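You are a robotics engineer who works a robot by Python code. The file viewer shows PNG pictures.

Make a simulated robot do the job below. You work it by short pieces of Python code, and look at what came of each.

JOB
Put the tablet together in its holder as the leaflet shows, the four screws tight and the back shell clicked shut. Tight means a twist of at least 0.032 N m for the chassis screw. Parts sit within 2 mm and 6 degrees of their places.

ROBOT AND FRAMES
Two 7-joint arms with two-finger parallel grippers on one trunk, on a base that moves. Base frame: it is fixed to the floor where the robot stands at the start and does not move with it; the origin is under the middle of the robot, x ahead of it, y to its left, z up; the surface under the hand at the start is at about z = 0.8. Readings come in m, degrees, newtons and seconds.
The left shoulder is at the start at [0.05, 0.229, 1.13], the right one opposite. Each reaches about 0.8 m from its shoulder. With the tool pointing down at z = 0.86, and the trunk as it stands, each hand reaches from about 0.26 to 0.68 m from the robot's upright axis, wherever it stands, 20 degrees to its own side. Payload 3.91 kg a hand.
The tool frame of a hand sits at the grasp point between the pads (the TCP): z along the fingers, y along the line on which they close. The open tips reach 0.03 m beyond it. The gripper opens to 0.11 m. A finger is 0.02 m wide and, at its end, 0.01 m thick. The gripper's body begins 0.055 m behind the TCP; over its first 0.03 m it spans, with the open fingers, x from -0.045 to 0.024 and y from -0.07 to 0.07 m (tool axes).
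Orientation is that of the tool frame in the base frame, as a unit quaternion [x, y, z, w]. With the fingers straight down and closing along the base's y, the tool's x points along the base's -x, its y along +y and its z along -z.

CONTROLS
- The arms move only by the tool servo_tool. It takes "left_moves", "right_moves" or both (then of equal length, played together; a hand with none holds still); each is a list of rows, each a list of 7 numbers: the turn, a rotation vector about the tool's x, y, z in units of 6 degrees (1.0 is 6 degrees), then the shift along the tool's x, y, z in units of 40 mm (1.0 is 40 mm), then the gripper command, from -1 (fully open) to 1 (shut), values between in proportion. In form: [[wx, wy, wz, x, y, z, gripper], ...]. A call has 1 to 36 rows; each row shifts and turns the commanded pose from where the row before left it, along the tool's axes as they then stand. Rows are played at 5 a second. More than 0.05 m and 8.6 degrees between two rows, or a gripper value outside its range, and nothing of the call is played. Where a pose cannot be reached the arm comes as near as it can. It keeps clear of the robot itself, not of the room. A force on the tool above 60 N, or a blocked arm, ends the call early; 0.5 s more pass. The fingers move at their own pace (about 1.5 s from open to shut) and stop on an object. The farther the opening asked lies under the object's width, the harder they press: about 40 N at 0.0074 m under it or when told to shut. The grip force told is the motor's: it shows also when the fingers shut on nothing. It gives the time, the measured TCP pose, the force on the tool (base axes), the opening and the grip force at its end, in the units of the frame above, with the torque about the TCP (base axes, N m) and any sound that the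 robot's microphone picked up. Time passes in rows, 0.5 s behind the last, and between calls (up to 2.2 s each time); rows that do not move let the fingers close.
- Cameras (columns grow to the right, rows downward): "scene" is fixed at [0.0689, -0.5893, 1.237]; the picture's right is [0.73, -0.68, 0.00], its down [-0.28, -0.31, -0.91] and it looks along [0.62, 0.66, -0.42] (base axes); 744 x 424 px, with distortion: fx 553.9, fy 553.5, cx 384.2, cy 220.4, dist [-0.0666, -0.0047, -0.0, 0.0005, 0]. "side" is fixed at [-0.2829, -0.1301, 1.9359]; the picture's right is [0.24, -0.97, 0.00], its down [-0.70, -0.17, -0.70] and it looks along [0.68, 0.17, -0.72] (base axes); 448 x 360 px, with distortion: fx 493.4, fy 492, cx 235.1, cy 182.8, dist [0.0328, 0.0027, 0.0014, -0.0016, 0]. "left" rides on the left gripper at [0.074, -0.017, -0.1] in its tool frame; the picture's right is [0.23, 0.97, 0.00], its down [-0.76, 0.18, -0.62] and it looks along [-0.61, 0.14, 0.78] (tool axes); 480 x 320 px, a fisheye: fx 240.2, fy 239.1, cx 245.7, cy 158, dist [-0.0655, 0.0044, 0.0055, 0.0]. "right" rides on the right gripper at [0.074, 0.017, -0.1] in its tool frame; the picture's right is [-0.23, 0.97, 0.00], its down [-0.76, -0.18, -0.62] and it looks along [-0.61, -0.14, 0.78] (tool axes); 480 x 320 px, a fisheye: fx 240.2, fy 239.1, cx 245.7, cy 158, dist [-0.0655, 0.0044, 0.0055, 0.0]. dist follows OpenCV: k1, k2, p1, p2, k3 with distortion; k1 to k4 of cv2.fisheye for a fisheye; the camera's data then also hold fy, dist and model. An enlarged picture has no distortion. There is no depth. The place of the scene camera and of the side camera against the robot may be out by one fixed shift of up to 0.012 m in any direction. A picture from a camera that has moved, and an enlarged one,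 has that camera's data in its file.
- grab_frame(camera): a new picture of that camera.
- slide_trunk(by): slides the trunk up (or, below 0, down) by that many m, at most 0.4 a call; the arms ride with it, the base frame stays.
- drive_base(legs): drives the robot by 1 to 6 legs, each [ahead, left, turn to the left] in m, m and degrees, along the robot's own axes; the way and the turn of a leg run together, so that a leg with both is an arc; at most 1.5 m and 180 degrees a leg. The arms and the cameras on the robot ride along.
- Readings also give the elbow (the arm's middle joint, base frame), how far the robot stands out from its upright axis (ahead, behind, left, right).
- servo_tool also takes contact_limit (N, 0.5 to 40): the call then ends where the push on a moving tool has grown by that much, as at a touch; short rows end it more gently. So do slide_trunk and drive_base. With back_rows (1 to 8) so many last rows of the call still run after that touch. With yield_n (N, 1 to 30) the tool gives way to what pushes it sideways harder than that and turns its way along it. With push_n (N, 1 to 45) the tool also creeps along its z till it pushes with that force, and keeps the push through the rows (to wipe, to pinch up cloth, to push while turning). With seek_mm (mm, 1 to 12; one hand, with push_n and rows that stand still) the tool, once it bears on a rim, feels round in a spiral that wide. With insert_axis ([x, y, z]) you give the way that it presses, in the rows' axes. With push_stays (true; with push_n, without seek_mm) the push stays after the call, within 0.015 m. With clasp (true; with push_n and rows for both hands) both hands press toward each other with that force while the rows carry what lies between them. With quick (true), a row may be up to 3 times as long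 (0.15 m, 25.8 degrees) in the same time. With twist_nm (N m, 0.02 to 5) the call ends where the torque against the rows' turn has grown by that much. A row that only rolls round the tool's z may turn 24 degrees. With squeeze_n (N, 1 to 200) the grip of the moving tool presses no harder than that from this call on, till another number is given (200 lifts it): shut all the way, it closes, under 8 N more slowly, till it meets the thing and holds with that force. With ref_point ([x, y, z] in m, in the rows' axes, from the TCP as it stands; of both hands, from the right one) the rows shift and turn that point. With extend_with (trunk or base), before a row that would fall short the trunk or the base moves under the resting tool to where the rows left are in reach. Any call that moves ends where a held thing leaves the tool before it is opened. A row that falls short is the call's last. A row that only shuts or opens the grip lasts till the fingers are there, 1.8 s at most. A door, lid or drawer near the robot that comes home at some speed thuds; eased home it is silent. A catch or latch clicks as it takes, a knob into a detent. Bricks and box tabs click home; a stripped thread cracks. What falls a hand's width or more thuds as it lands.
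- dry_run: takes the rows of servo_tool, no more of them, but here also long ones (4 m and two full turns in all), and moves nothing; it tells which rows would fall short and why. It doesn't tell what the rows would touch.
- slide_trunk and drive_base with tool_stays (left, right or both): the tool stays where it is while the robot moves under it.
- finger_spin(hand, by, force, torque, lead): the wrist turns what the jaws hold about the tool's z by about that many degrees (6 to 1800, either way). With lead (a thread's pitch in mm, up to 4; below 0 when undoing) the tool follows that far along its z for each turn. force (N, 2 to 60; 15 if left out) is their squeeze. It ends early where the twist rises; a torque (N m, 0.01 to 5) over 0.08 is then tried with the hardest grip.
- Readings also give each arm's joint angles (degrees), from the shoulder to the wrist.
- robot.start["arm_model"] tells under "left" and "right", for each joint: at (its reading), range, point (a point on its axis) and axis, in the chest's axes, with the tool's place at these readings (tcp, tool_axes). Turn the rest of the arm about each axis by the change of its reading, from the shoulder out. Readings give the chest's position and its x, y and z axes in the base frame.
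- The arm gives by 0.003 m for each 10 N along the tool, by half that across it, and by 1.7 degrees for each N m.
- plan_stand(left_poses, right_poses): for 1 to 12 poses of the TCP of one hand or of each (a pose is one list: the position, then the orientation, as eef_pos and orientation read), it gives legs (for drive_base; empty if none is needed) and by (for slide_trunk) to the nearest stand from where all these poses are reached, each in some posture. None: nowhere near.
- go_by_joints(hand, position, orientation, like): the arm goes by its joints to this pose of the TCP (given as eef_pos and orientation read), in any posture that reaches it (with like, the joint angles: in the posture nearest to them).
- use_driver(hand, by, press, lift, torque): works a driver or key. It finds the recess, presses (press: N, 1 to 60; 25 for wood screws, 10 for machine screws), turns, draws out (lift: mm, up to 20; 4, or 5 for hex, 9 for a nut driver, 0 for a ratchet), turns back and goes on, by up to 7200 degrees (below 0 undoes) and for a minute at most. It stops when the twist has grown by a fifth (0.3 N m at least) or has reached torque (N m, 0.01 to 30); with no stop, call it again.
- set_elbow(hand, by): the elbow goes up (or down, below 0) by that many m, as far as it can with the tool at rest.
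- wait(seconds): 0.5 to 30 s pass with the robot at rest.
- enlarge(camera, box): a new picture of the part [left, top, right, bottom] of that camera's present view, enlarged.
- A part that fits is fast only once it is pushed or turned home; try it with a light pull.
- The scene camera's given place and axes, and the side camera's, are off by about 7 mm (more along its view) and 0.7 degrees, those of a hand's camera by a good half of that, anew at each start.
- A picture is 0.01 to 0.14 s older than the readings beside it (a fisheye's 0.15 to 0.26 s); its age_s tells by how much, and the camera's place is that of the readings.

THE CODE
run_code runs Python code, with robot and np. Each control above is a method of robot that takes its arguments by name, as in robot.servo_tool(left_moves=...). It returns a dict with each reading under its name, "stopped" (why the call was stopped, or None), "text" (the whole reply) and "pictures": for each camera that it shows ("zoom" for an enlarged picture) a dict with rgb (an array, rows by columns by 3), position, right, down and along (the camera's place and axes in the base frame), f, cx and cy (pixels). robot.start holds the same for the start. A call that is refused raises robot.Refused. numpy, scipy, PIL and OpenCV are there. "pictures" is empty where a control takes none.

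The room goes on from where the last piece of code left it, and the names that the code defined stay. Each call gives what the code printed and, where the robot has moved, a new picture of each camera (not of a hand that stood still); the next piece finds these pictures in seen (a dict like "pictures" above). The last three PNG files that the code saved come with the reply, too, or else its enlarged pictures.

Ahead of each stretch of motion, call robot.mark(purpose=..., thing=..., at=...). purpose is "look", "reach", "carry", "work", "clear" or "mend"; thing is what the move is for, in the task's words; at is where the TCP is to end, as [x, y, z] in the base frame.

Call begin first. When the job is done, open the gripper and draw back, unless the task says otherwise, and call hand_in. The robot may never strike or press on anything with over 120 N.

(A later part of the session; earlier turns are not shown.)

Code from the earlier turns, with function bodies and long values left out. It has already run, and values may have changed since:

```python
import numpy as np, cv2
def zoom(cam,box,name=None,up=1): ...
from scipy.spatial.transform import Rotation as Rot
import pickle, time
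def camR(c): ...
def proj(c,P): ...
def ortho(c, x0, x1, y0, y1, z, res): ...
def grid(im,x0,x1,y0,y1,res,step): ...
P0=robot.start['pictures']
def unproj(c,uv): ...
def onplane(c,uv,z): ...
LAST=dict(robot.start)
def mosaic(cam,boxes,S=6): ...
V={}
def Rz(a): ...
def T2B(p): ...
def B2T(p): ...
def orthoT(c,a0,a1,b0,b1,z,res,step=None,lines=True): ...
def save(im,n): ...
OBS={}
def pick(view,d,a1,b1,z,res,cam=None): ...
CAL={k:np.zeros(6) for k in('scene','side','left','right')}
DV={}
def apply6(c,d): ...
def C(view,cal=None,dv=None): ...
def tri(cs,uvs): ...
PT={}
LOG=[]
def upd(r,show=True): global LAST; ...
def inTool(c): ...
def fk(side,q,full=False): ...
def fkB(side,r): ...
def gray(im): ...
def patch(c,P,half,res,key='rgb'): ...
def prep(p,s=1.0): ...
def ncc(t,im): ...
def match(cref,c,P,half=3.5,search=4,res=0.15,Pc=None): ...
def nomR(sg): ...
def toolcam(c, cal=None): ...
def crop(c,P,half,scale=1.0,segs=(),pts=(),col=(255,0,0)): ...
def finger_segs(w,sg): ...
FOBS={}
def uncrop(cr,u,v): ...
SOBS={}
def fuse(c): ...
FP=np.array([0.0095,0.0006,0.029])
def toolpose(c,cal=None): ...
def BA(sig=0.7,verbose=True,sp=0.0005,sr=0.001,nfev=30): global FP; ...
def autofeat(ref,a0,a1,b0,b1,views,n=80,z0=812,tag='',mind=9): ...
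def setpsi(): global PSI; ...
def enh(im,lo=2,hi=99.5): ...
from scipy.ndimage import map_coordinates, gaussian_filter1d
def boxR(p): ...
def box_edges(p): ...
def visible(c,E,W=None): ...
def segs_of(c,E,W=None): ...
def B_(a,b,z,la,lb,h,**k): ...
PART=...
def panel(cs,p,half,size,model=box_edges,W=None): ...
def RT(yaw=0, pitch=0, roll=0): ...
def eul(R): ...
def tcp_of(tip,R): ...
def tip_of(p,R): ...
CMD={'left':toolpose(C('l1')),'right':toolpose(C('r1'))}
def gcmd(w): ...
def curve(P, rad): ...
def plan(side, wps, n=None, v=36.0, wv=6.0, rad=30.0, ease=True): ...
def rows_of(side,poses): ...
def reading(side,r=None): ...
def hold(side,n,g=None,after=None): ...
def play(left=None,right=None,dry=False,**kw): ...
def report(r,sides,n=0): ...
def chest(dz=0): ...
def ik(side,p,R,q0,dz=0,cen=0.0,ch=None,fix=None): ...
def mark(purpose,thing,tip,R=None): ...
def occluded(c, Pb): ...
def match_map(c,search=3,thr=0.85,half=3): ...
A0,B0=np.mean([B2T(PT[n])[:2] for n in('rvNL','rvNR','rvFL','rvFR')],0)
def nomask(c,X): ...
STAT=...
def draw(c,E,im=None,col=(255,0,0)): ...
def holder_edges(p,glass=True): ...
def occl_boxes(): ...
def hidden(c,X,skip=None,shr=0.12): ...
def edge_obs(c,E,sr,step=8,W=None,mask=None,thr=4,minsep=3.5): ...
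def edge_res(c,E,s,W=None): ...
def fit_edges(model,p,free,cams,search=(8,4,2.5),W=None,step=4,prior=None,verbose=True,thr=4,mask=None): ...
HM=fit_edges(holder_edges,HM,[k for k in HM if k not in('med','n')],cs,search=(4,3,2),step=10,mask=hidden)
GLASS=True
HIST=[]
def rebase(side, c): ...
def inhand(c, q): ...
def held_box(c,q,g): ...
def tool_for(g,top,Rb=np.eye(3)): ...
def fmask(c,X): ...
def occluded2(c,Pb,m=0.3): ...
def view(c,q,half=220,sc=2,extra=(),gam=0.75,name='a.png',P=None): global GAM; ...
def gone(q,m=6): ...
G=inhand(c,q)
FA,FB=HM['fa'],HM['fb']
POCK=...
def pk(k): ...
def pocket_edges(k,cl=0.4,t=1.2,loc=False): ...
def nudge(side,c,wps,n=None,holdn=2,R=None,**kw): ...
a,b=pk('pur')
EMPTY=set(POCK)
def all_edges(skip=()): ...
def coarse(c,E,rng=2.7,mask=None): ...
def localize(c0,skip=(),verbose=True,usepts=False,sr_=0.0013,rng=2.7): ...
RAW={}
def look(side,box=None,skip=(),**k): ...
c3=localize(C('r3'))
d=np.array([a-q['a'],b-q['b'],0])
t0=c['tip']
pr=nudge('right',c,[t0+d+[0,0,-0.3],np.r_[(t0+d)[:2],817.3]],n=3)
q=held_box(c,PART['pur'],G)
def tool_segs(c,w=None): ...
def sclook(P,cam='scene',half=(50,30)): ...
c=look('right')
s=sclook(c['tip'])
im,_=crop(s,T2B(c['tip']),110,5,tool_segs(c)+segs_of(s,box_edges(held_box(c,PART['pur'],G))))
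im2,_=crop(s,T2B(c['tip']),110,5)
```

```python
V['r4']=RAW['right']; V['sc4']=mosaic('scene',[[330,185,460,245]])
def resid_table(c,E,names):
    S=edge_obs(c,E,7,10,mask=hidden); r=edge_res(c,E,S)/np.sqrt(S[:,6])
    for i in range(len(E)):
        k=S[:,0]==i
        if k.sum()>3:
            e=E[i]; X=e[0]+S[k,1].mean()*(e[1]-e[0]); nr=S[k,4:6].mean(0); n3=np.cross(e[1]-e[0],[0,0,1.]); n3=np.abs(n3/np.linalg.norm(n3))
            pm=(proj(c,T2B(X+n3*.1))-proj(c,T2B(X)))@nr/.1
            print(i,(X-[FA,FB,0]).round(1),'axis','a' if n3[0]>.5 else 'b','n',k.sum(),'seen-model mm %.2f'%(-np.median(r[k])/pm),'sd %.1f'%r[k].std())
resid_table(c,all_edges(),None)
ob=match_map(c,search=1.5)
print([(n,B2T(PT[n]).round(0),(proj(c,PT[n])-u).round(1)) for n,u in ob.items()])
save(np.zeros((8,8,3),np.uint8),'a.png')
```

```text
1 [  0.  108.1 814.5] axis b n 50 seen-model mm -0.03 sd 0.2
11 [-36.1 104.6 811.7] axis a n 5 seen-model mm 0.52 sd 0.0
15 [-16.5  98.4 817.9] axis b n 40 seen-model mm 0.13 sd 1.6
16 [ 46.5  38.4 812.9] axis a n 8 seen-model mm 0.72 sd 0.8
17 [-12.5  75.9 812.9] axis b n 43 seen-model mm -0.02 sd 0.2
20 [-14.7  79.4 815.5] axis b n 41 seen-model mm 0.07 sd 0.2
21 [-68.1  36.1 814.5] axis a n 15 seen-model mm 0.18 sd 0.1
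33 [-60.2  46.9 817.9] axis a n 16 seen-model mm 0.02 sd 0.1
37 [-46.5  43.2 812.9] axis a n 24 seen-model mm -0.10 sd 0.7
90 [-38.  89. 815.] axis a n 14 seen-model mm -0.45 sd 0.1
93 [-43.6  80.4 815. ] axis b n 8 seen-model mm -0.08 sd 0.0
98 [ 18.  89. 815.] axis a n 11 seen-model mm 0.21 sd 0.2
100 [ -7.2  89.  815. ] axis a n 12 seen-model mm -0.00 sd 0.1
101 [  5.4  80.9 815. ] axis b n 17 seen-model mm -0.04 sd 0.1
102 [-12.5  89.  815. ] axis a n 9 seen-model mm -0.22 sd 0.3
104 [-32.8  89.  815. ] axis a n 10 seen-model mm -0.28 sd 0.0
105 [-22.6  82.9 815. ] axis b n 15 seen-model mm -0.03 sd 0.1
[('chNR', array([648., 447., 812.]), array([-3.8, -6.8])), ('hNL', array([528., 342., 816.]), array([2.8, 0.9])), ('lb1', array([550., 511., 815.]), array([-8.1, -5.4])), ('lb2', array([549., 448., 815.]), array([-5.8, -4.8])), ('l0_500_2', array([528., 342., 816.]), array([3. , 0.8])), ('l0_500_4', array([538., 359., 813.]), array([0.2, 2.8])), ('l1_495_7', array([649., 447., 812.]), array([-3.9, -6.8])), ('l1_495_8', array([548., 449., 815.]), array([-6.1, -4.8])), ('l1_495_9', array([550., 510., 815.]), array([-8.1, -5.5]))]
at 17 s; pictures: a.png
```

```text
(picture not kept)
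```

```python
def dv_of(view,c):
    c0=C(view,None,{}); return np.r_[Rot.from_matrix(camR(c0)@camR(c).T).as_rotvec(),camR(c0)@(c['position']-c0['position'])]
DV['r3']=dv_of('r3',c3); DV['r4']=dv_of('r4',c)
for v in('r3','r4'):
    for n,u in match_map(C(v),search=2).items(): OBS[(v,n)]=u
# outer finger's inner near corner and inner finger's, in the scene picture
im,cr=crop(C('sc4'),T2B(c['tip']),110,5)
SOBS[('sc4','r4',1,1)]=uncrop(cr,386,300+262); SOBS[('sc4','r4',-1,1)]=uncrop(cr,430,300+318)
for n,u in match_map(C('sc4'),search=1).items(): OBS[('sc4',n)]=u
im,cr=crop(c,T2B([q['a'],q['b'],q['z']]),150,3)
FOBS[('r4',1,1)]=uncrop(cr,516,175); FOBS[('r4',-1,1)]=uncrop(cr,272,223)
BA(verbose=False)
t=time.time(); vv=['l0','l1','r1','r2','r3','r4','sc1','si1','sc0']
print(autofeat('r3',515,660,180,400,[v for v in vv if v!='r3'],n=70,tag='a',mind=6,z0=815),autofeat('r3',540,720,400,600,[v for v in vv if v!='r3'],n=30,tag='b',z0=815),autofeat('l0',500,660,170,405,[v for v in vv if v!='l0'],n=60,tag='c',mind=6,z0=815),time.time()-t)
BA(verbose=False)
for (v,n) in list(OBS):
    if np.linalg.norm(proj(C(v),PT[n])-OBS[(v,n)])>2.2: del OBS[(v,n)]
BA()
for v in('r2','r3','r4'): print(v,tip_of(*toolpose(C(v))).round(2),eul(toolpose(C(v))[1]).round(2))
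for n in ('rvNL','rvNR','rvFL','rvFR','hNL','hNR','hFL','hFR'): print(n,B2T(PT[n]).round(2))
```

```text
2 9 13 67.18457412719727
scene [-0.75 -0.4   0.07] [ 0.9  -0.54  9.12] sd [0.04 0.05 0.06] [0.64 1.57 0.97]
side [-0.01  0.02  0.08] [-1.42 -4.82 -4.28] sd [0.06 0.06 0.05] [1.42 1.89 1.61]
left [-0.44 -0.13  0.13] [ 1.8  -2.53  3.99] sd [0.07 0.06 0.05] [0.2  1.02 1.29]
right [-0.12  0.09 -0.23] [-2.18 -0.97 -6.27] sd [0.07 0.05 0.04] [0.16 1.02 1.28]
FP [ 9.55    0.7088 29.8438] [0.0585 0.0728 1.6229] fres max 2.6 it 1 pt sd [0.36 0.4  1.66]
l0 116 rms 0.56 max 1.8 [-1.19  0.06  0.58]
l1 77 rms 0.40 max 1.6 [ 0.46 -0.37 -0.58]
r0 60 rms 0.62 max 1.5 [-0.33  0.06  0.34]
r1 81 rms 0.53 max 1.4 [ 0.89  0.19 -0.52]
r2 53 rms 0.55 max 1.6 [-0.63  0.67  0.66]
r3 24 rms 0.36 max 1.0 [ 0.1  -0.12  0.04]
r4 19 rms 0.68 max 1.4 [ 0.45 -0.46 -0.51]
sc0 109 rms 0.44 max 1.4 
sc1 108 rms 0.45 max 2.1 
sc4 37 rms 0.51 max 1.0 
si0 82 rms 0.40 max 1.0 
si1 83 rms 0.37 max 1.3 
r2 [565.27  73.05 900.95] [-2.9   0.01 -0.04]
r3 [609.58 372.64 822.53] [0.29 0.3  0.01]
r4 [610.77 373.43 818.54] [0.39 0.07 0.16]
rvNL [512.11 394.04 812.21]
rvNR [512.45 174.19 812.17]
rvFL [652.36 393.91 812.31]
rvFR [652.6  174.5  812.17]
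hNL [527.73 341.96 816.49]
hNR [527.78 222.17 816.31]
hFL [636.84 342.09 816.6 ]
hFR [636.84 222.09 816.55]
at 17 s; pictures: none, as the robot has not moved
```

```python
setpsi()
vs=('sc1','r0','r1','r2','r3','r4','si1','l0','l1'); cs=[C(v) for v in vs]
dd=np.mean([B2T(PT[n]) for n in('rvNL','rvNR','rvFL','rvFR')],0)-[A0,B0,811.92]; print(dd)
for k in('a','fa'): HM[k]+=dd[0]
for k in('b','fb'): HM[k]+=dd[1]
for k in('zg','zr','zf'): HM[k]+=dd[2]
HM['zl']=816.5; HM['eu']=50.6; HM['dt']=1.3
HM=fit_edges(holder_edges,HM,[k for k in HM if k not in('med','n','zl')],cs,search=(4,3,2),step=10,mask=hidden)
for k in('rail1','rail2','rail3'): STAT[k]=fit_edges(box_edges,STAT[k],['a','b','z','la','lb','h'],cs,search=(5,3,2),step=10,mask=lambda c,X:hidden(c,X,skip=STAT[k]))
for k in PART:
    if k=='pur': continue
    print(k,end=' '); fr=['a','b','z']+([] if k=='red' else ['yaw'])+(['pitch','roll'] if k in('spk2','flex') else [])
    PART[k]=fit_edges(box_edges,PART[k],fr,[C(v) for v in('sc1','r0','r1','r2','si1','l0')],search=(4,3,2),mask=lambda c,X:hidden(c,X,skip=k))
BIG=dict(disp=B_(555,511,815.5,100,157,3.5,yaw=-1),chas=B_(702,509,812.8,115,160,1),bat=B_(724,360,815.5,74,94,4),board=B_(734,239,813,36,115,1),ribbon=B_(673,25,813.5,12,140,.3,toponly=1),shell=B_(782,14,813.7,123,203,7))
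for k in BIG:
    print(k,end=' '); BIG[k]['name']=k
    BIG[k]=fit_edges(box_edges,BIG[k],['a','b','z','la','lb','yaw']+([] if k=='ribbon' else ['h']),[C(v) for v in('sc1','r0','r1','r2','r3','si1','l0','l1')],search=(12,8,5,3,2),step=10,prior=dict(h=.5,z=.5),mask=hidden)
ims=[panel([C(v)],BIG[k],BIG[k]['lb']*.56,460)[0] for k,v in(('disp','r3'),('chas','l1'),('bat','l1'),('board','l1'),('ribbon','r2'),('shell','r1'))]
save(np.vstack([np.hstack(ims[:3]),np.hstack(ims[3:])]),'a.png')
```

```text
psi -24.350384167219204
[-0.3613 -0.2717  0.2945]
{'a': 582.69, 'b': 283.76, 'zg': 814.92, 'gu': 68.05, 'gv': 107.99, 'gl': 59.99, 'gs': 36.06, 'hg': 2.95, 'fa': 582.65, 'fb': 283.8, 'zr': 818.26, 'ru': 60.14, 'rv': 100.06, 'rt': 1.69, 'zf': 813.24, 'lu': 46.45, 'lv': 75.97, 'eu': 50.42, 'dv': 78.13, 'dt': 1.57, 'med': 0.31, 'n': 4011}
{'a': 517.43, 'b': 23.9, 'z': 811.41, 'la': 8.84, 'lb': 199.75, 'h': 9.52, 'med': 0.23, 'n': 594}
{'a': 569.46, 'b': 23.84, 'z': 811.4, 'la': 8.83, 'lb': 199.71, 'h': 9.44, 'med': 0.2, 'n': 782}
{'a': 627.55, 'b': 88.86, 'z': 811.67, 'la': 7.08, 'lb': 79.98, 'h': 9.91, 'med': 0.15, 'n': 434}
ant {'a': 535.01, 'b': 114.42, 'z': 807.08, 'yaw': -9.4, 'med': 0.17, 'n': 326}
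spk1 {'a': 517.73, 'b': 67.1, 'z': 817.28, 'yaw': 0.12, 'med': 0.36, 'n': 387}
jack {'a': 517.91, 'b': 14.9, 'z': 817.24, 'yaw': -2.47, 'med': 0.38, 'n': 282}
cam {'a': 517.35, 'b': -17.21, 'z': 817.67, 'yaw': 0.44, 'med': 0.44, 'n': 219}
usb {'a': 517.41, 'b': -58.87, 'z': 815.28, 'yaw': 0.07, 'med': 0.34, 'n': 270}
red {'a': 569.66, 'b': 112.65, 'z': 816.4, 'med': 0.38, 'n': 115}
org {'a': 551.63, 'b': 26.78, 'z': 807.01, 'yaw': 0.77, 'med': 0.26, 'n': 340}
can {'a': 569.34, 'b': -59.05, 'z': 813.32, 'yaw': -0.03, 'med': 0.23, 'n': 437}
spk2 {'a': 579.55, 'b': -21.89, 'z': 814.12, 'yaw': -0.83, 'pitch': 52.86, 'roll': -0.28, 'med': 0.57, 'n': 339}
flex {'a': 618.59, 'b': -12.59, 'z': 810.64, 'yaw': 0.15, 'pitch': -48.25, 'roll': -0.18, 'med': 0.25, 'n': 497}
disp {'a': 558.08, 'b': 510.19, 'z': 815.35, 'la': 100.47, 'lb': 155.03, 'yaw': -1.25, 'h': 3.31, 'med': 0.26, 'n': 607}
chas {'a': 703.23, 'b': 509.36, 'z': 812.11, 'la': 116.61, 'lb': 159.25, 'yaw': -0.11, 'h': 0.02, 'med': 0.25, 'n': 616}
bat {'a': 726.35, 'b': 356.68, 'z': 815.17, 'la': 73.78, 'lb': 94.04, 'yaw': 0.26, 'h': 2.77, 'med': 0.29, 'n': 430}
board {'a': 734.21, 'b': 236.82, 'z': 812.99, 'la': 33.14, 'lb': 116.92, 'yaw': -0.11, 'h': 0.02, 'med': 0.18, 'n': 338}
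ribbon {'a': 674.48, 'b': 23.83, 'z': 812.27, 'la': 11.1, 'lb': 140.03, 'yaw': -0.12, 'med': 0.21, 'n': 453}
shell {'a': 782.05, 'b': 11.39, 'z': 813.11, 'la': 123.46, 'lb': 203.42, 'yaw': -0.09, 'h': 7.42, 'med': 0.19, 'n': 736}
at 17 s; pictures: a.png
```

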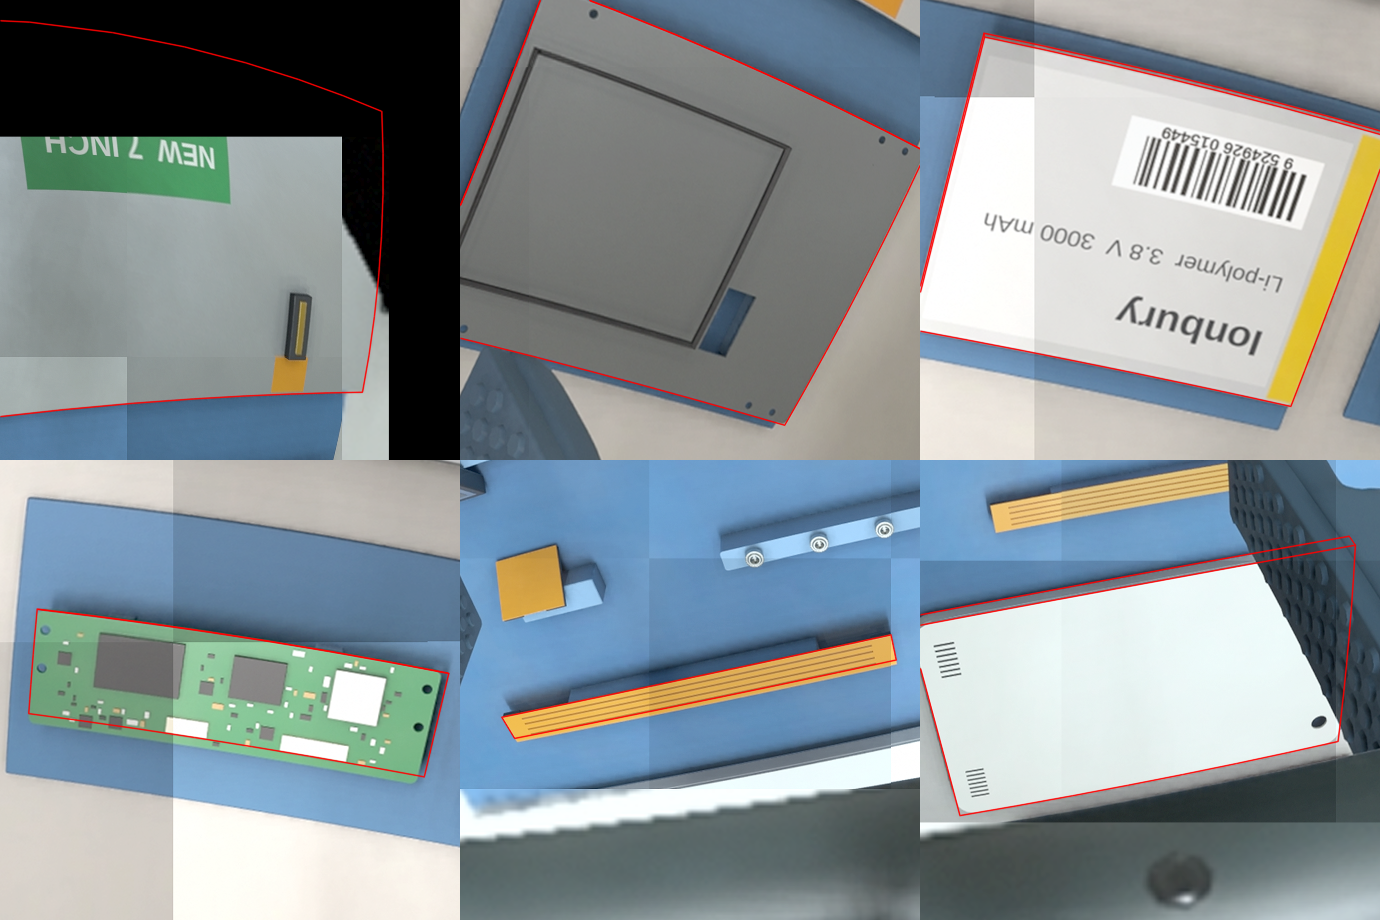

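```python
FA,FB=HM['fa'],HM['fb']; ZF=813.5; ZW=815.3; ZR=HM['zr']
BIG['board'].update(a=735.5,b=237.8,la=36,lb=115,h=1,noloc=1); BIG['ribbon'].update(a=675.5,la=13,noloc=1)
for k in('board','ribbon'):
    BIG[k]=fit_edges(box_edges,{**BIG[k],'toponly':1},['a','b','z','la','lb','yaw'],[C(v) for v in('sc1','r0','r1','r2','si1','l0','l1')],search=(4,3,2),step=10,prior=dict(z=.3),mask=hidden)
BIG['chas'].update(toponly=1,h=0.8)
PART.update(BIG)
def pmodel(p):
    return np.vstack([box_edges(B_(FA+p['u_'+k],FB+np.sign(POCK[k][1])*p['v'],p['zw'],POCK[k][2]+p['d'],POCK[k][3]+p['d'],1.8,toponly=1)) for k in POCK])
pp={**{'u_'+k:POCK[k][0]+.15 for k in POCK},'v':89,'zw':ZW,'d':3.2}
PART['pur']['held']=1
pp=fit_edges(pmodel,pp,list(pp),[C(v) for v in('sc1','r2','r3','r4','l0','l1')],search=(3,2.5,2),step=6,mask=hidden)
def localize(c0,skip=(),verbose=True,usepts=True,sr_=0.0013,rng=2.7):
    E=all_edges(skip); p0,R0=toolpose(c0); t=coarse(c0,E,rng); d=np.r_[0,0,0,camR(c0)@T2B(t)]
    ob=match_map(apply6(c0,d),search=2.5) if usepts else {}
    Xp=np.array([PT[n] for n in ob]).reshape(-1,3); U=np.array(list(ob.values())).reshape(-1,2)
    def pri(d): return np.r_[(toolpose(apply6(c0,d))[0]-p0)/0.0008,d[:3]/sr_]
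    def pres(d): return (proj(apply6(c0,d),Xp)-U).ravel() if len(U) else np.zeros(0)
    for sr in((0,) if len(U)>=6 else ())+(5,4,3,3):
        S=edge_obs(apply6(c0,d),E,sr,10,mask=hidden) if sr else np.zeros((0,7)); k=np.sqrt(min(1,80/max(len(S),1)))/0.8
        for it in range(5):
            r=edge_res(apply6(c0,d),E,S); w=k/np.sqrt(1+(r/(0.7 if sr<5 else 1.5))**2); wp=1/0.8/np.sqrt(1+(pres(d)/2)**2)
            f=lambda x:np.r_[edge_res(apply6(c0,x),E,S)*w,pres(x)*wp,pri(x)]
            r0=f(d); J=np.stack([(f(d+1e-6*np.eye(6)[i])-r0)/1e-6 for i in range(6)],1); d=d-np.linalg.lstsq(J,r0,rcond=None)[0]
    c=apply6(c0,d); p,R=toolpose(c); c['tip']=tip_of(p,R); c['R']=R
    if verbose: print('  loc: pts %d med %.2f edges %d med %.2f'%(len(U),np.median(np.abs(pres(d))) if len(U) else 0,len(S),np.median(np.abs(edge_res(c,E,S)))),'tip',c['tip'].round(2),'ypr',eul(R).round(2),'| read',tip_of(p0,R0).round(1),eul(R0).round(2),'| cmd',tip_of(*CMD[c['cam']]).round(2))
    return c
for k in POCK: POCK[k]=(POCK[k][0]+.15,)+POCK[k][1:]
for v in('r2','r3','r4'):
    c=localize(C(v,None,{}),usepts=False); c=localize(C(v,None,{}))
save(np.zeros((8,8,3),np.uint8),'a.png')
```

```text
{'a': 735.78, 'b': 237.7, 'z': 812.83, 'la': 36.12, 'lb': 115.1, 'yaw': -0.08, 'med': 0.13, 'n': 231}
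{'a': 675.32, 'b': 23.84, 'z': 812.51, 'la': 13.13, 'lb': 139.97, 'yaw': -0.12, 'med': 0.18, 'n': 467}
{'u_cam': 44.16, 'u_pur': 28.12, 'u_ant': 5.07, 'u_org': -22.53, 'u_jack': -43.74, 'u_spkF': 39.86, 'u_red': 14.88, 'u_usb': -10.11, 'u_spkN': -40.05, 'v': 89.01, 'zw': 815.68, 'd': 3.18, 'med': 0.22, 'n': 986}
  loc: pts 0 med 0.00 edges 1641 med 0.31 tip [565.4   72.64 900.94] ypr [-2.95  0.05 -0.05] | read [566.1  72.3 900.3] [-2.89  0.09 -0.05] | cmd [611.36 372.83 817.3 ]
  loc: pts 56 med 0.26 edges 1641 med 0.30 tip [565.28  72.66 900.98] ypr [-2.94  0.   -0.05] | read [566.1  72.3 900.3] [-2.89  0.09 -0.05] | cmd [611.36 372.83 817.3 ]
  loc: pts 0 med 0.00 edges 662 med 0.24 tip [609.86 372.22 822.55] ypr [ 0.24  0.3  -0.02] | read [609.7 372.2 822.5] [0.28 0.33 0.01] | cmd [611.36 372.83 817.3 ]
  loc: pts 24 med 0.14 edges 661 med 0.24 tip [609.86 372.21 822.57] ypr [ 0.25  0.3  -0.02] | read [609.7 372.2 822.5] [0.28 0.33 0.01] | cmd [611.36 372.83 817.3 ]
  loc: pts 0 med 0.00 edges 499 med 0.31 tip [610.92 372.87 818.71] ypr [0.24 0.   0.07] | read [610.5 373.2 819. ] [ 0.2  -0.01  0.16] | cmd [611.36 372.83 817.3 ]
  loc: pts 15 med 0.31 edges 495 med 0.42 tip [611.05 372.92 818.56] ypr [0.32 0.05 0.16] | read [610.5 373.2 819. ] [ 0.2  -0.01  0.16] | cmd [611.36 372.83 817.3 ]
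at 17 s; pictures: a.png
```

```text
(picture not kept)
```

```python
ZW=815.7; ZF=813.7
for k in POCK: POCK[k]=(pp['u_'+k],)+POCK[k][1:]
rebase('right',c); t0=c['tip']; R=c['R']; a,b=pk('pur')
p1=tcp_of(t0+[0,0,1.0],R); pr=[(p1,R,13),(p1,R,13)]
CMD0=CMD['right']; 
pr+=[(tcp_of(t0+[0,0,3.0],R),R,13),(tcp_of([a,b,824.5],R),R,13)]
mark('work','purple sensor',[a,b,819])
r=play(None,pr)
c=look('right')
q={**PART['pur'],'a':a,'b':b,'z':ZF+5.6,'yaw':0,'held':0}
q=fit_edges(box_edges,q,['a','b','z','yaw'],[c],search=(8,4,2),mask=fmask,prior=dict(z=.5))
view(c,q,150,3,extra=[pocket_edges('pur')])
```

```text
t 18.0 rows 4 stopped: None ["right joints allow a turn about the tool's z of: [100.0, -240.0]"]
  right tip [608.8 374.1 820.8] cmd [610.8 372.8 824.5] ypr [0.2 0.  0.2] F [ 0.8  0.2 -0.3] M [-0.02 -0.01  0.  ] w 13.0 grip 0.0 q [ 80 -13 -96  59  83 -82  72]
  loc: pts 19 med 0.34 edges 512 med 0.74 tip [608.98 373.66 819.53] ypr [0.39 0.07 0.16] | read [608.9 374.3 821.4] [0.31 0.01 0.13] | cmd [610.77 372.8  824.5 ]
{'a': 609.46, 'b': 373.03, 'z': 820.79, 'yaw': -0.15, 'med': 0.25, 'n': 80}
at 18 s; pictures: scene, right, side, a.png
```

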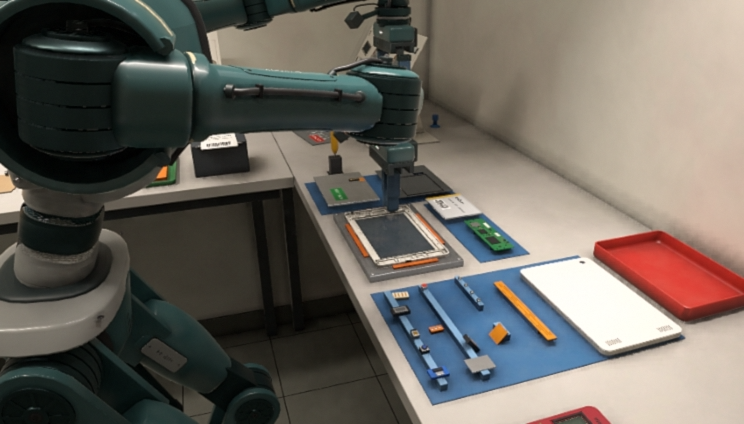

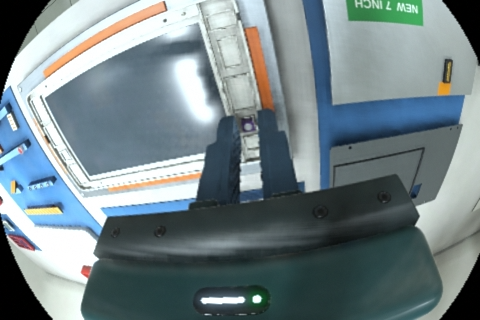

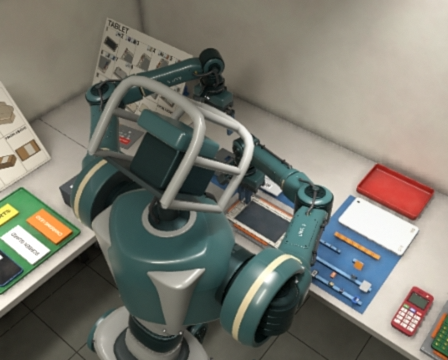

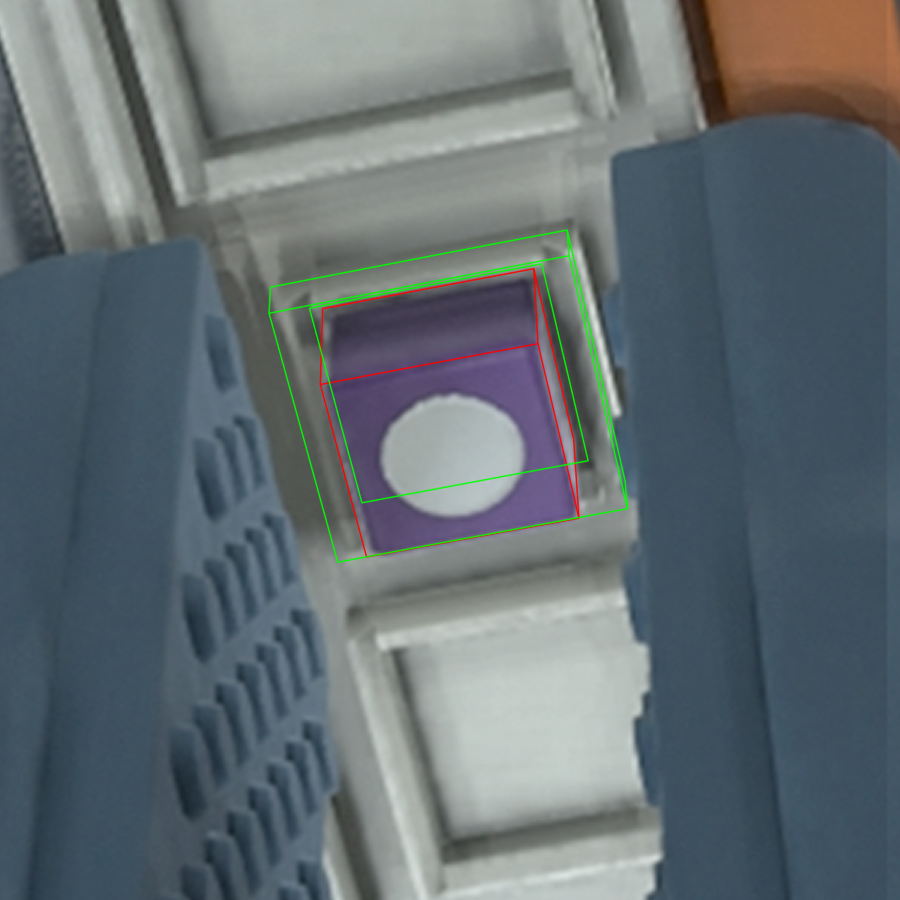

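```python
g=robot.grab_frame(camera='right'); print(g['pictures']['right']['age_s'],g['pictures']['right']['position'],RAW['right']['raw'][0])
c=look('right')
q={**PART['pur'],'a':a,'b':b,'z':ZF+5.6,'yaw':0,'held':0}
s=sclook(c['tip'])
q=fit_edges(box_edges,q,['a','b','z','yaw'],[c],search=(8,4,2),mask=fmask,prior=dict(z=.5))
for r in LOG: print(r['time'],r['right_joint angles'],tip_of(*reading('right',r)).round(1),tip_of(*fkB('right',{**r,'chest position':[0.2448,0.1487,1.131]})).round(1),r['chest position'])
im=view(c,q,150,2,extra=[pocket_edges('pur')],name=None); im2,_=crop(s,T2B(c['tip']),100,3,tool_segs(c)); save(np.hstack([im,im2]),'a.png')
```

```text
0.184 [0.6489 0.1353 0.9521] [0.6489 0.1353 0.9521]
  loc: pts 19 med 0.31 edges 509 med 0.71 tip [608.98 373.67 819.56] ypr [0.39 0.07 0.15] | read [608.9 374.3 821.4] [0.31 0.01 0.13] | cmd [610.77 372.8  824.5 ]
{'a': 609.56, 'b': 373.02, 'z': 820.65, 'yaw': -0.28, 'med': 0.24, 'n': 82}
2.5 [-23.5, 129.4, 27.7, 115.1, 122.5, -74.5, 38.1] [ 544.8  -62.9 1020.1] [ 545.7  -63.6 1021.2] [0.2443, 0.1481, 1.1302]
6.9 [92.1, 45.0, -94.8, 114.8, 90.0, -86.4, 72.0] [566.2  72.4 900.5] [565.4  71.6 899.1] [0.2452, 0.1492, 1.1317]
9.8 [83.7, 42.3, -99.7, 110.8, 80.3, -78.8, 72.1] [571.6  77.8 822.9] [571.2  76.8 819.3] [0.2459, 0.1491, 1.1345]
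11.3 [82.7, 42.5, -99.8, 110.4, 80.0, -77.9, 71.6] [570.2  77.7 815. ] [569.9  76.7 812.1] [0.2459, 0.1491, 1.1345]
14.6 [80.1, -13.3, -95.7, 58.8, 83.8, -82.3, 72.1] [609.9 372.7 823. ] [609.9 371.  815. ] [0.246, 0.1508, 1.1378]
15.8 [79.7, -13.6, -95.8, 57.9, 83.5, -82.0, 71.6] [612.1 371.6 817. ] [612.  371.4 811.6] [0.246, 0.1508, 1.1378]
16.9 [79.7, -13.4, -95.9, 58.5, 83.3, -81.7, 72.0] [611.4 372.6 819.7] [611.3 371.8 811.3] [0.2459, 0.1508, 1.1378]
18.0 [80.0, -13.3, -95.6, 59.2, 83.3, -82.1, 72.5] [608.8 374.1 820.8] [609.4 372.6 815. ] [0.246, 0.1508, 1.1378]
at 18 s; pictures: a.png
```

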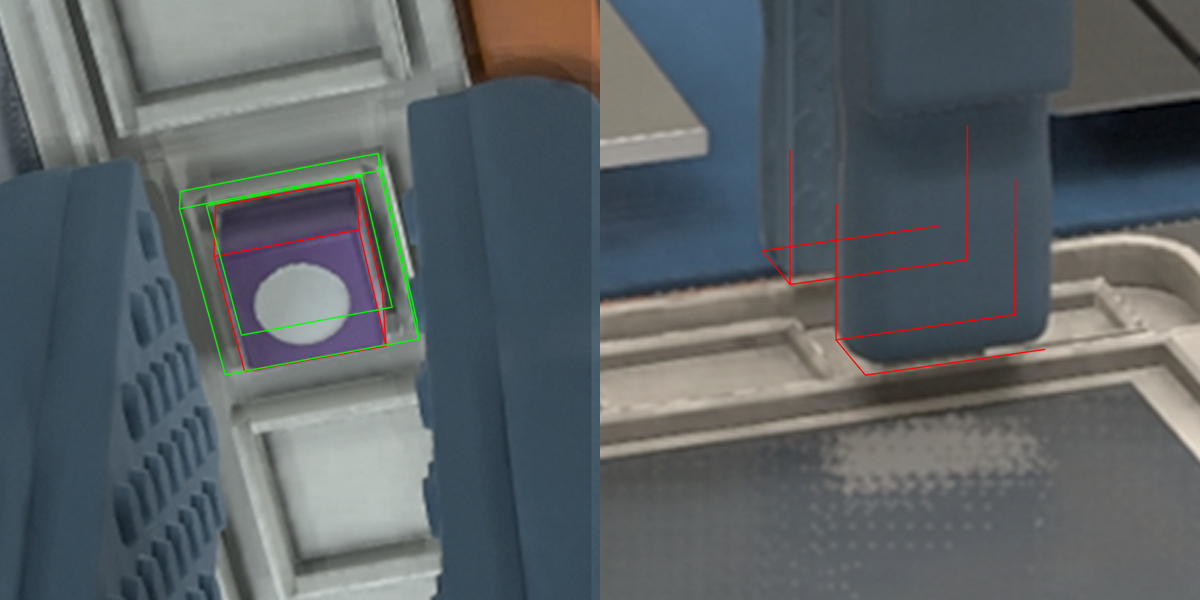

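```python
R=c['R']; CMD['right']=(tcp_of([608.95,373.8,821.2],R),R)
def P_(tip,R,g): return (tcp_of(tip,R),R,g)
pr=[P_([a-.6,b+.3,823.5],R,13),P_([a,b,824.5],R,6),P_([a,b,824.5],R,0),P_([a,b,822],R,0),P_([a,b,819.5],R,0),P_([a,b,817.3],R,0),P_([a,b,815.5],R,0)]
pr+=hold('right',4,after=pr)
r=play(None,pr)
c=look('right')
s=sclook(c['tip'])
im=view(c,q,150,2,extra=[pocket_edges('pur')],name=None); im2,_=crop(s,T2B(c['tip']),100,3,tool_segs(c)); save(np.hstack([im,im2]),'a.png')
```

```text
t 20.7 rows 11 stopped: None ["right joints allow a turn about the tool's z of: [100.0, -240.0]"]
  right tip [611.7 373.7 818.9] cmd [610.8 372.8 815.5] ypr [0.2 0.  0.2] F [-1.7 -0.9  3.6] M [0.   0.04 0.01] w 0.1 grip 30.7 q [ 80 -14 -96  58  83 -82  72]
  loc: pts 18 med 0.23 edges 512 med 0.51 tip [611.44 373.01 819.51] ypr [0.27 0.14 0.12] | read [611.8 373.  818.6] [0.23 0.09 0.12] | cmd [610.77 372.8  815.5 ]
at 21 s; pictures: scene, right, side, a.png
```

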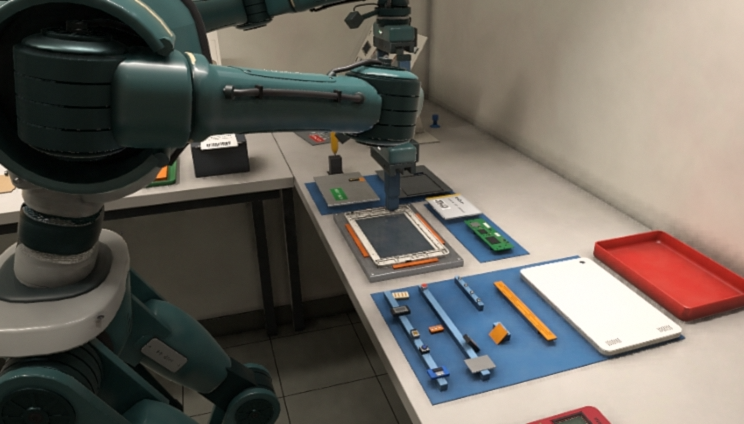

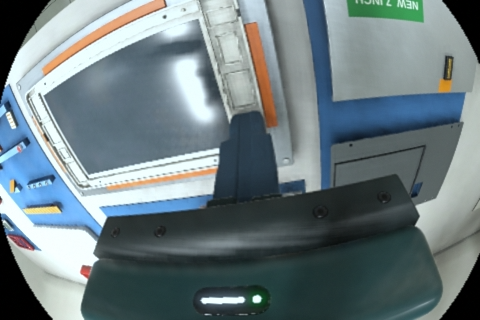

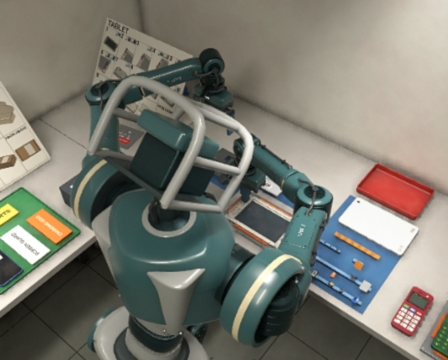

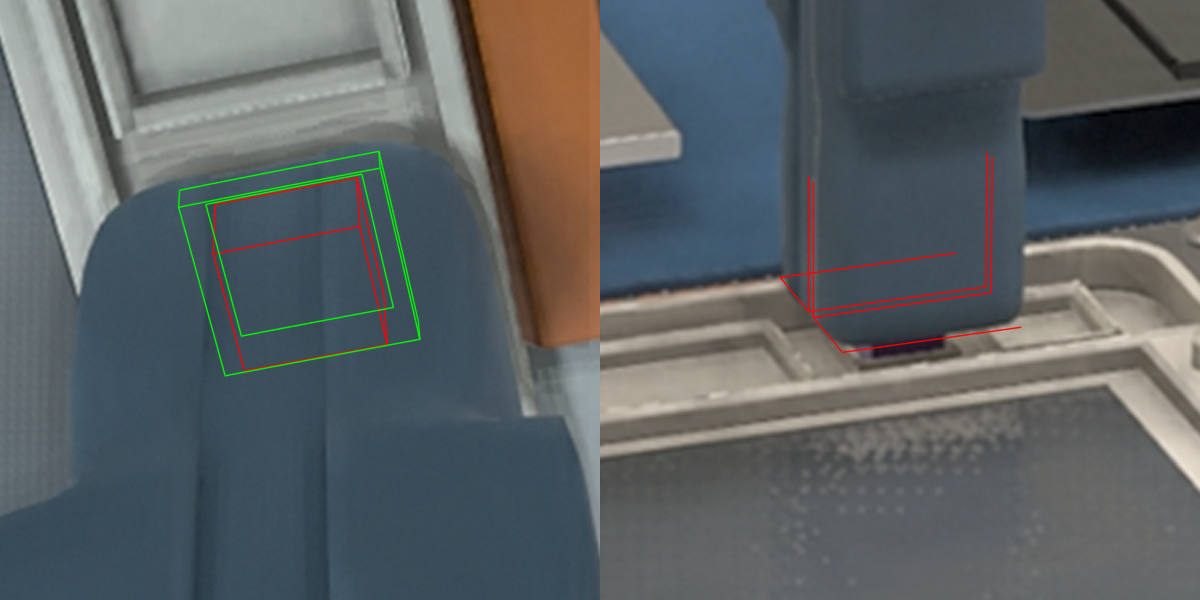

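```python
r=play(None,hold('right',6),push_n=12)
print(r['text'])
c=look('right')
save(np.zeros((8,8,3),np.uint8),'a.png')
```

```text
t 22.1 rows 6 stopped: None ["right joints allow a turn about the tool's z of: [100.0, -240.0]"]
  right tip [611.7 373.7 818.8] cmd [610.8 372.8 815.5] ypr [ 0.2 -0.1  0.1] F [-1.3 -2.2  9.5] M [-0.06  0.07  0.  ] w 0.1 grip 30.5 q [ 80 -14 -96  58  83 -82  72]
time: 22.1
left_eef_pos: [0.8324, 0.2151, 1.0215]
left_orientation: [0.212, 0.977, -0.002, 0.001]
left_wrist_force: [0.6, 0.5, 0.0]
left_mean force: [-0.2, -0.19, -0.19]
left_torque: [0.01, 0.03, -0.01]
left_width: 0.1098
left_grasp_force: 0.1
left_joint angles: [93.7, 52.6, -82.3, 87.7, -88.1, 100.6, -144.1]
left_elbow: [0.6699, 0.4612, 1.1536]
right_eef_pos: [0.7113, 0.0882, 0.8486]
right_orientation: [0.209, 0.978, 0.001, 0.001]
right_wrist_force: [-2.1, -1.5, 9.5]
right_mean force: [-1.76, -0.96, 10.95]
right_torque: [-0.03, 0.09, 0.0]
right_width: 0.0001
right_grasp_force: 30.5
right_joint angles: [79.5, -13.6, -95.5, 58.0, 82.9, -82.0, 71.7]
right_elbow: [0.4973, -0.1208, 1.0836]
right joints allow a turn about the tool's z of: [100.0, -240.0]
trunk travel left (down, up): [-0.354, 0.149]
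robot x, y, heading: [0.2426, 0.1485, -24.8]
stands out: [0.552, 0.295, 0.527, 0.295]
chest position: [0.245, 0.1493, 1.1382]
chest axes: [[0.9063, -0.4227, 0.0008], [0.4227, 0.9063, 0.0004], [-0.0009, 0.0, 1.0]]
  loc: pts 17 med 0.44 edges 510 med 0.51 tip [611.47 373.   819.39] ypr [ 0.24 -0.    0.09] | read [611.8 373.  818.5] [ 0.22 -0.03  0.05] | cmd [610.77 372.8  815.5 ]
at 22 s; pictures: scene, side, a.png
```

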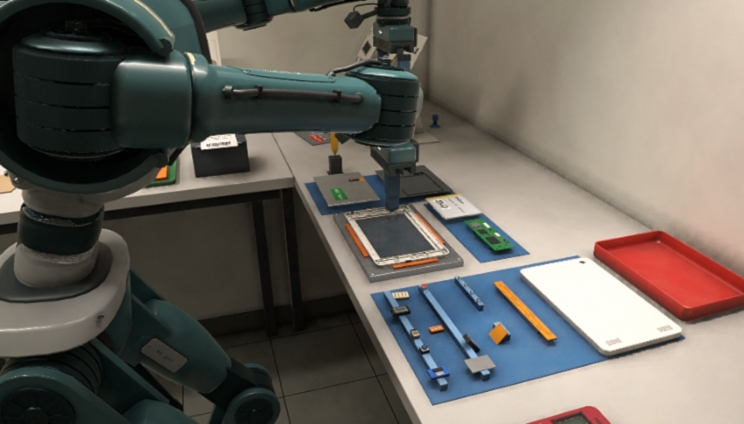

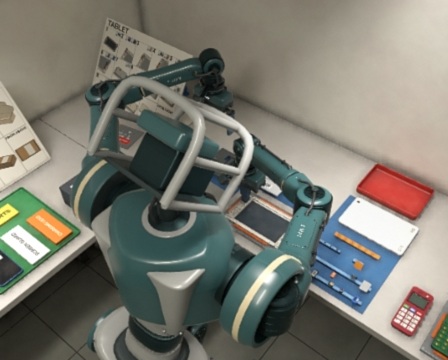

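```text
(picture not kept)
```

```python
def seat(k,name=None,h=None):
    a,b=pk(name or k); q=PART[k]; q.update(a=a,b=b,z=ZF-0.1+(h or q['h']),yaw=0,pitch=0,roll=0,held=0,noloc=1); EMPTY.discard(name or k)
    gone(q,3)
seat('pur')
PART['cam'].update(la=9.6,lb=9.6,h=6.2,z=817.6)
def approach(side,k,open_,up=858,hov=6,R=None,off=(0,0),thing=None,pre=()):
    p=PART[k]; R=RT(p['yaw']) if R is None else R; t0=tip_of(*CMD[side]); t=np.array([p['a']+off[0],p['b']+off[1],p['z']])
    mark('reach',thing or k,t-[0,0,2],R)
    pr=plan(side,[*pre,([t0[0],t0[1],up],None,None),([t[0],t[1],up],R,open_),(t+[0,0,hov],R,open_)],v=34)
    pr+=hold(side,3,after=pr)
    r=play(**{side:pr}); return look(side)
c=approach('right','cam',18,thing='rear camera',hov=7)
p=PART['cam']; q=fit_edges(box_edges,p,['a','b','yaw'],[c],search=(6,3,2),mask=fmask)
s=sclook([610,373,818])
im=view(c,q,150,2,name=None); im2,_=crop(s,T2B([610,373,818]),100,3,segs_of(s,box_edges(PART['pur']))); save(np.hstack([im,im2]),'a.png')
```

```text
t 26.0 rows 19 stopped: None ["right joints allow a turn about the tool's z of: [110.0, -230.0]"]
  right tip [515.5 -14.  822.7] cmd [517.4 -17.2 824.6] ypr [ 0.3  0.1 -0. ] F [-0.6 -0.5 -0.7] M [-0.04  0.01 -0.02] w 17.9 grip 0.1 q [ 80  64 -98 124  76 -78  61]
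  loc: pts 10 med 0.45 edges 444 med 0.55 tip [515.6  -14.89 821.44] ypr [ 0.29  0.04 -0.08] | read [515.9 -14.4 822.1] [ 0.3   0.03 -0.06] | cmd [517.35 -17.21 824.6 ]
{'a': 517.64, 'b': -17.2, 'yaw': -2.64, 'med': 0.75, 'n': 77}
at 26 s; pictures: scene, right, side, a.png
```

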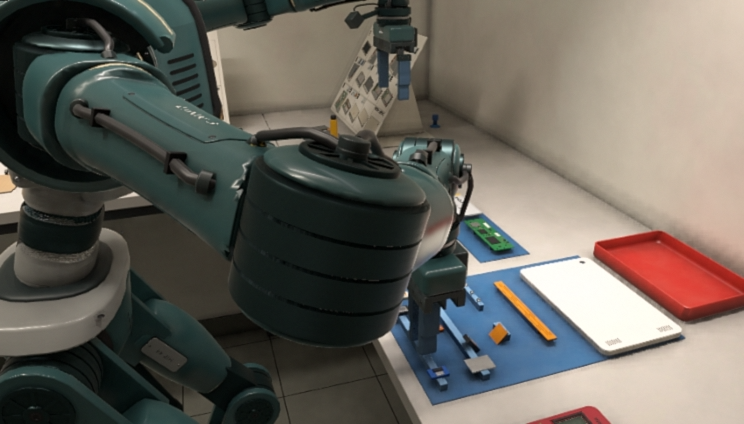

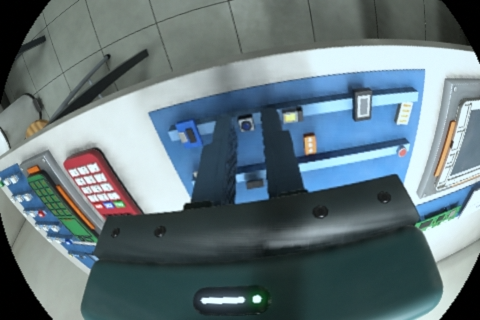

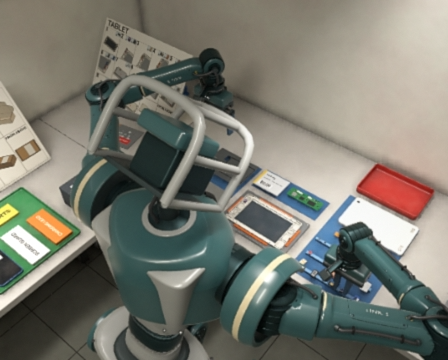

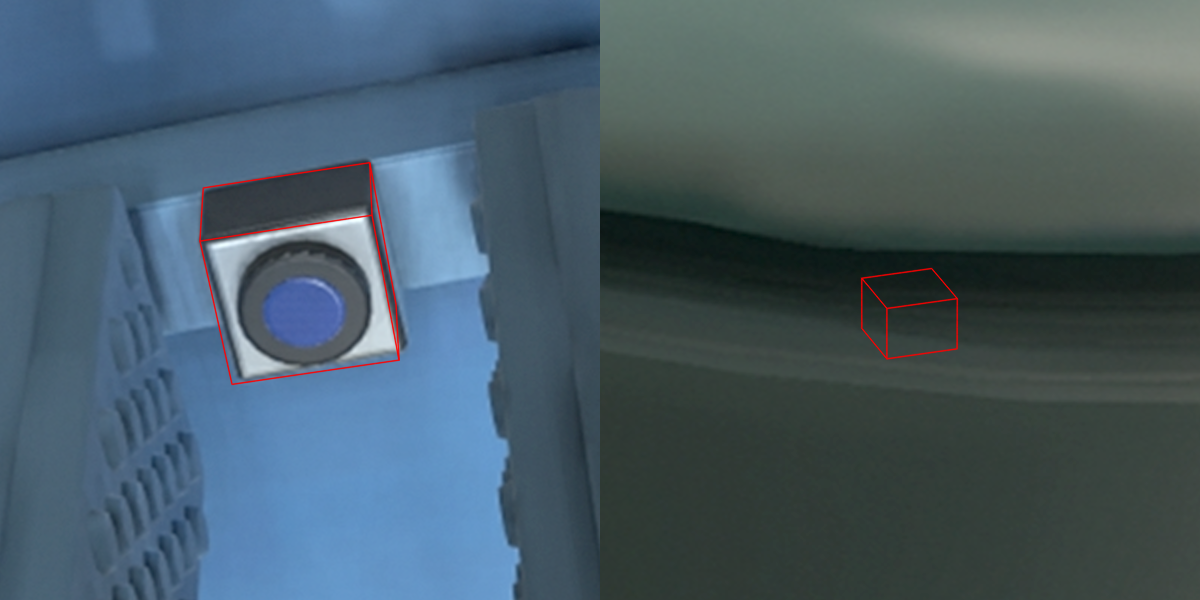

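```python
PART['cam'].update(la=10,lb=10)
def grasp(side,c,k,depth=2.0,R=None,sq=8,off=(0,0),n=3,tip=None,gw=0):
    p=PART[k]; R=RT(p['yaw']) if R is None else R; rebase(side,c)
    t=np.array([p['a']+off[0],p['b']+off[1],p['z']-depth]) if tip is None else np.array(tip); ax=B2T(R[:,2])/1e3; dz=(t-c['tip'])@ax
    pr=plan(side,[(t-ax*dz*0.55,R,None),(t,R,None)],n=n,rad=2)
    pr+=hold(side,1,after=pr); pr+=hold(side,1,gw,after=pr); pr+=hold(side,2,after=pr)
    r=play(**{side:pr},squeeze_n=sq); gone(p)
    return look(side,skip=[k])
c=grasp('right',c,'cam',2.2)
p=PART['cam']; q=fit_edges(box_edges,p,['a','b'],[c],search=(6,3,2),mask=fmask); view(c,q,130,3)
G=inhand(c,q); print(G['t'])
```

```text
t 28.1 rows 7 stopped: None ["right joints allow a turn about the tool's z of: [110.0, -230.0]"]
  right tip [517.8 -19.5 816.6] cmd [517.4 -17.2 815.4] ypr [ 0.2  0.1 -0.1] F [-0.5  0.3  0.4] M [-0.03  0.02 -0.01] w 9.7 grip 5.7 q [ 79  64 -99 123  76 -77  60]
  loc: pts 9 med 0.50 edges 434 med 0.52 tip [517.82 -18.5  816.11] ypr [ 0.27  0.08 -0.05] | read [517.8 -19.5 816.4] [ 0.25  0.06 -0.05] | cmd [517.35 -17.21 815.4 ]
{'a': 517.84, 'b': -17.37, 'med': 0.88, 'n': 46}
[-0.0273  1.1339 -1.4958]
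at 28 s; pictures: scene, right, side, a.png
```

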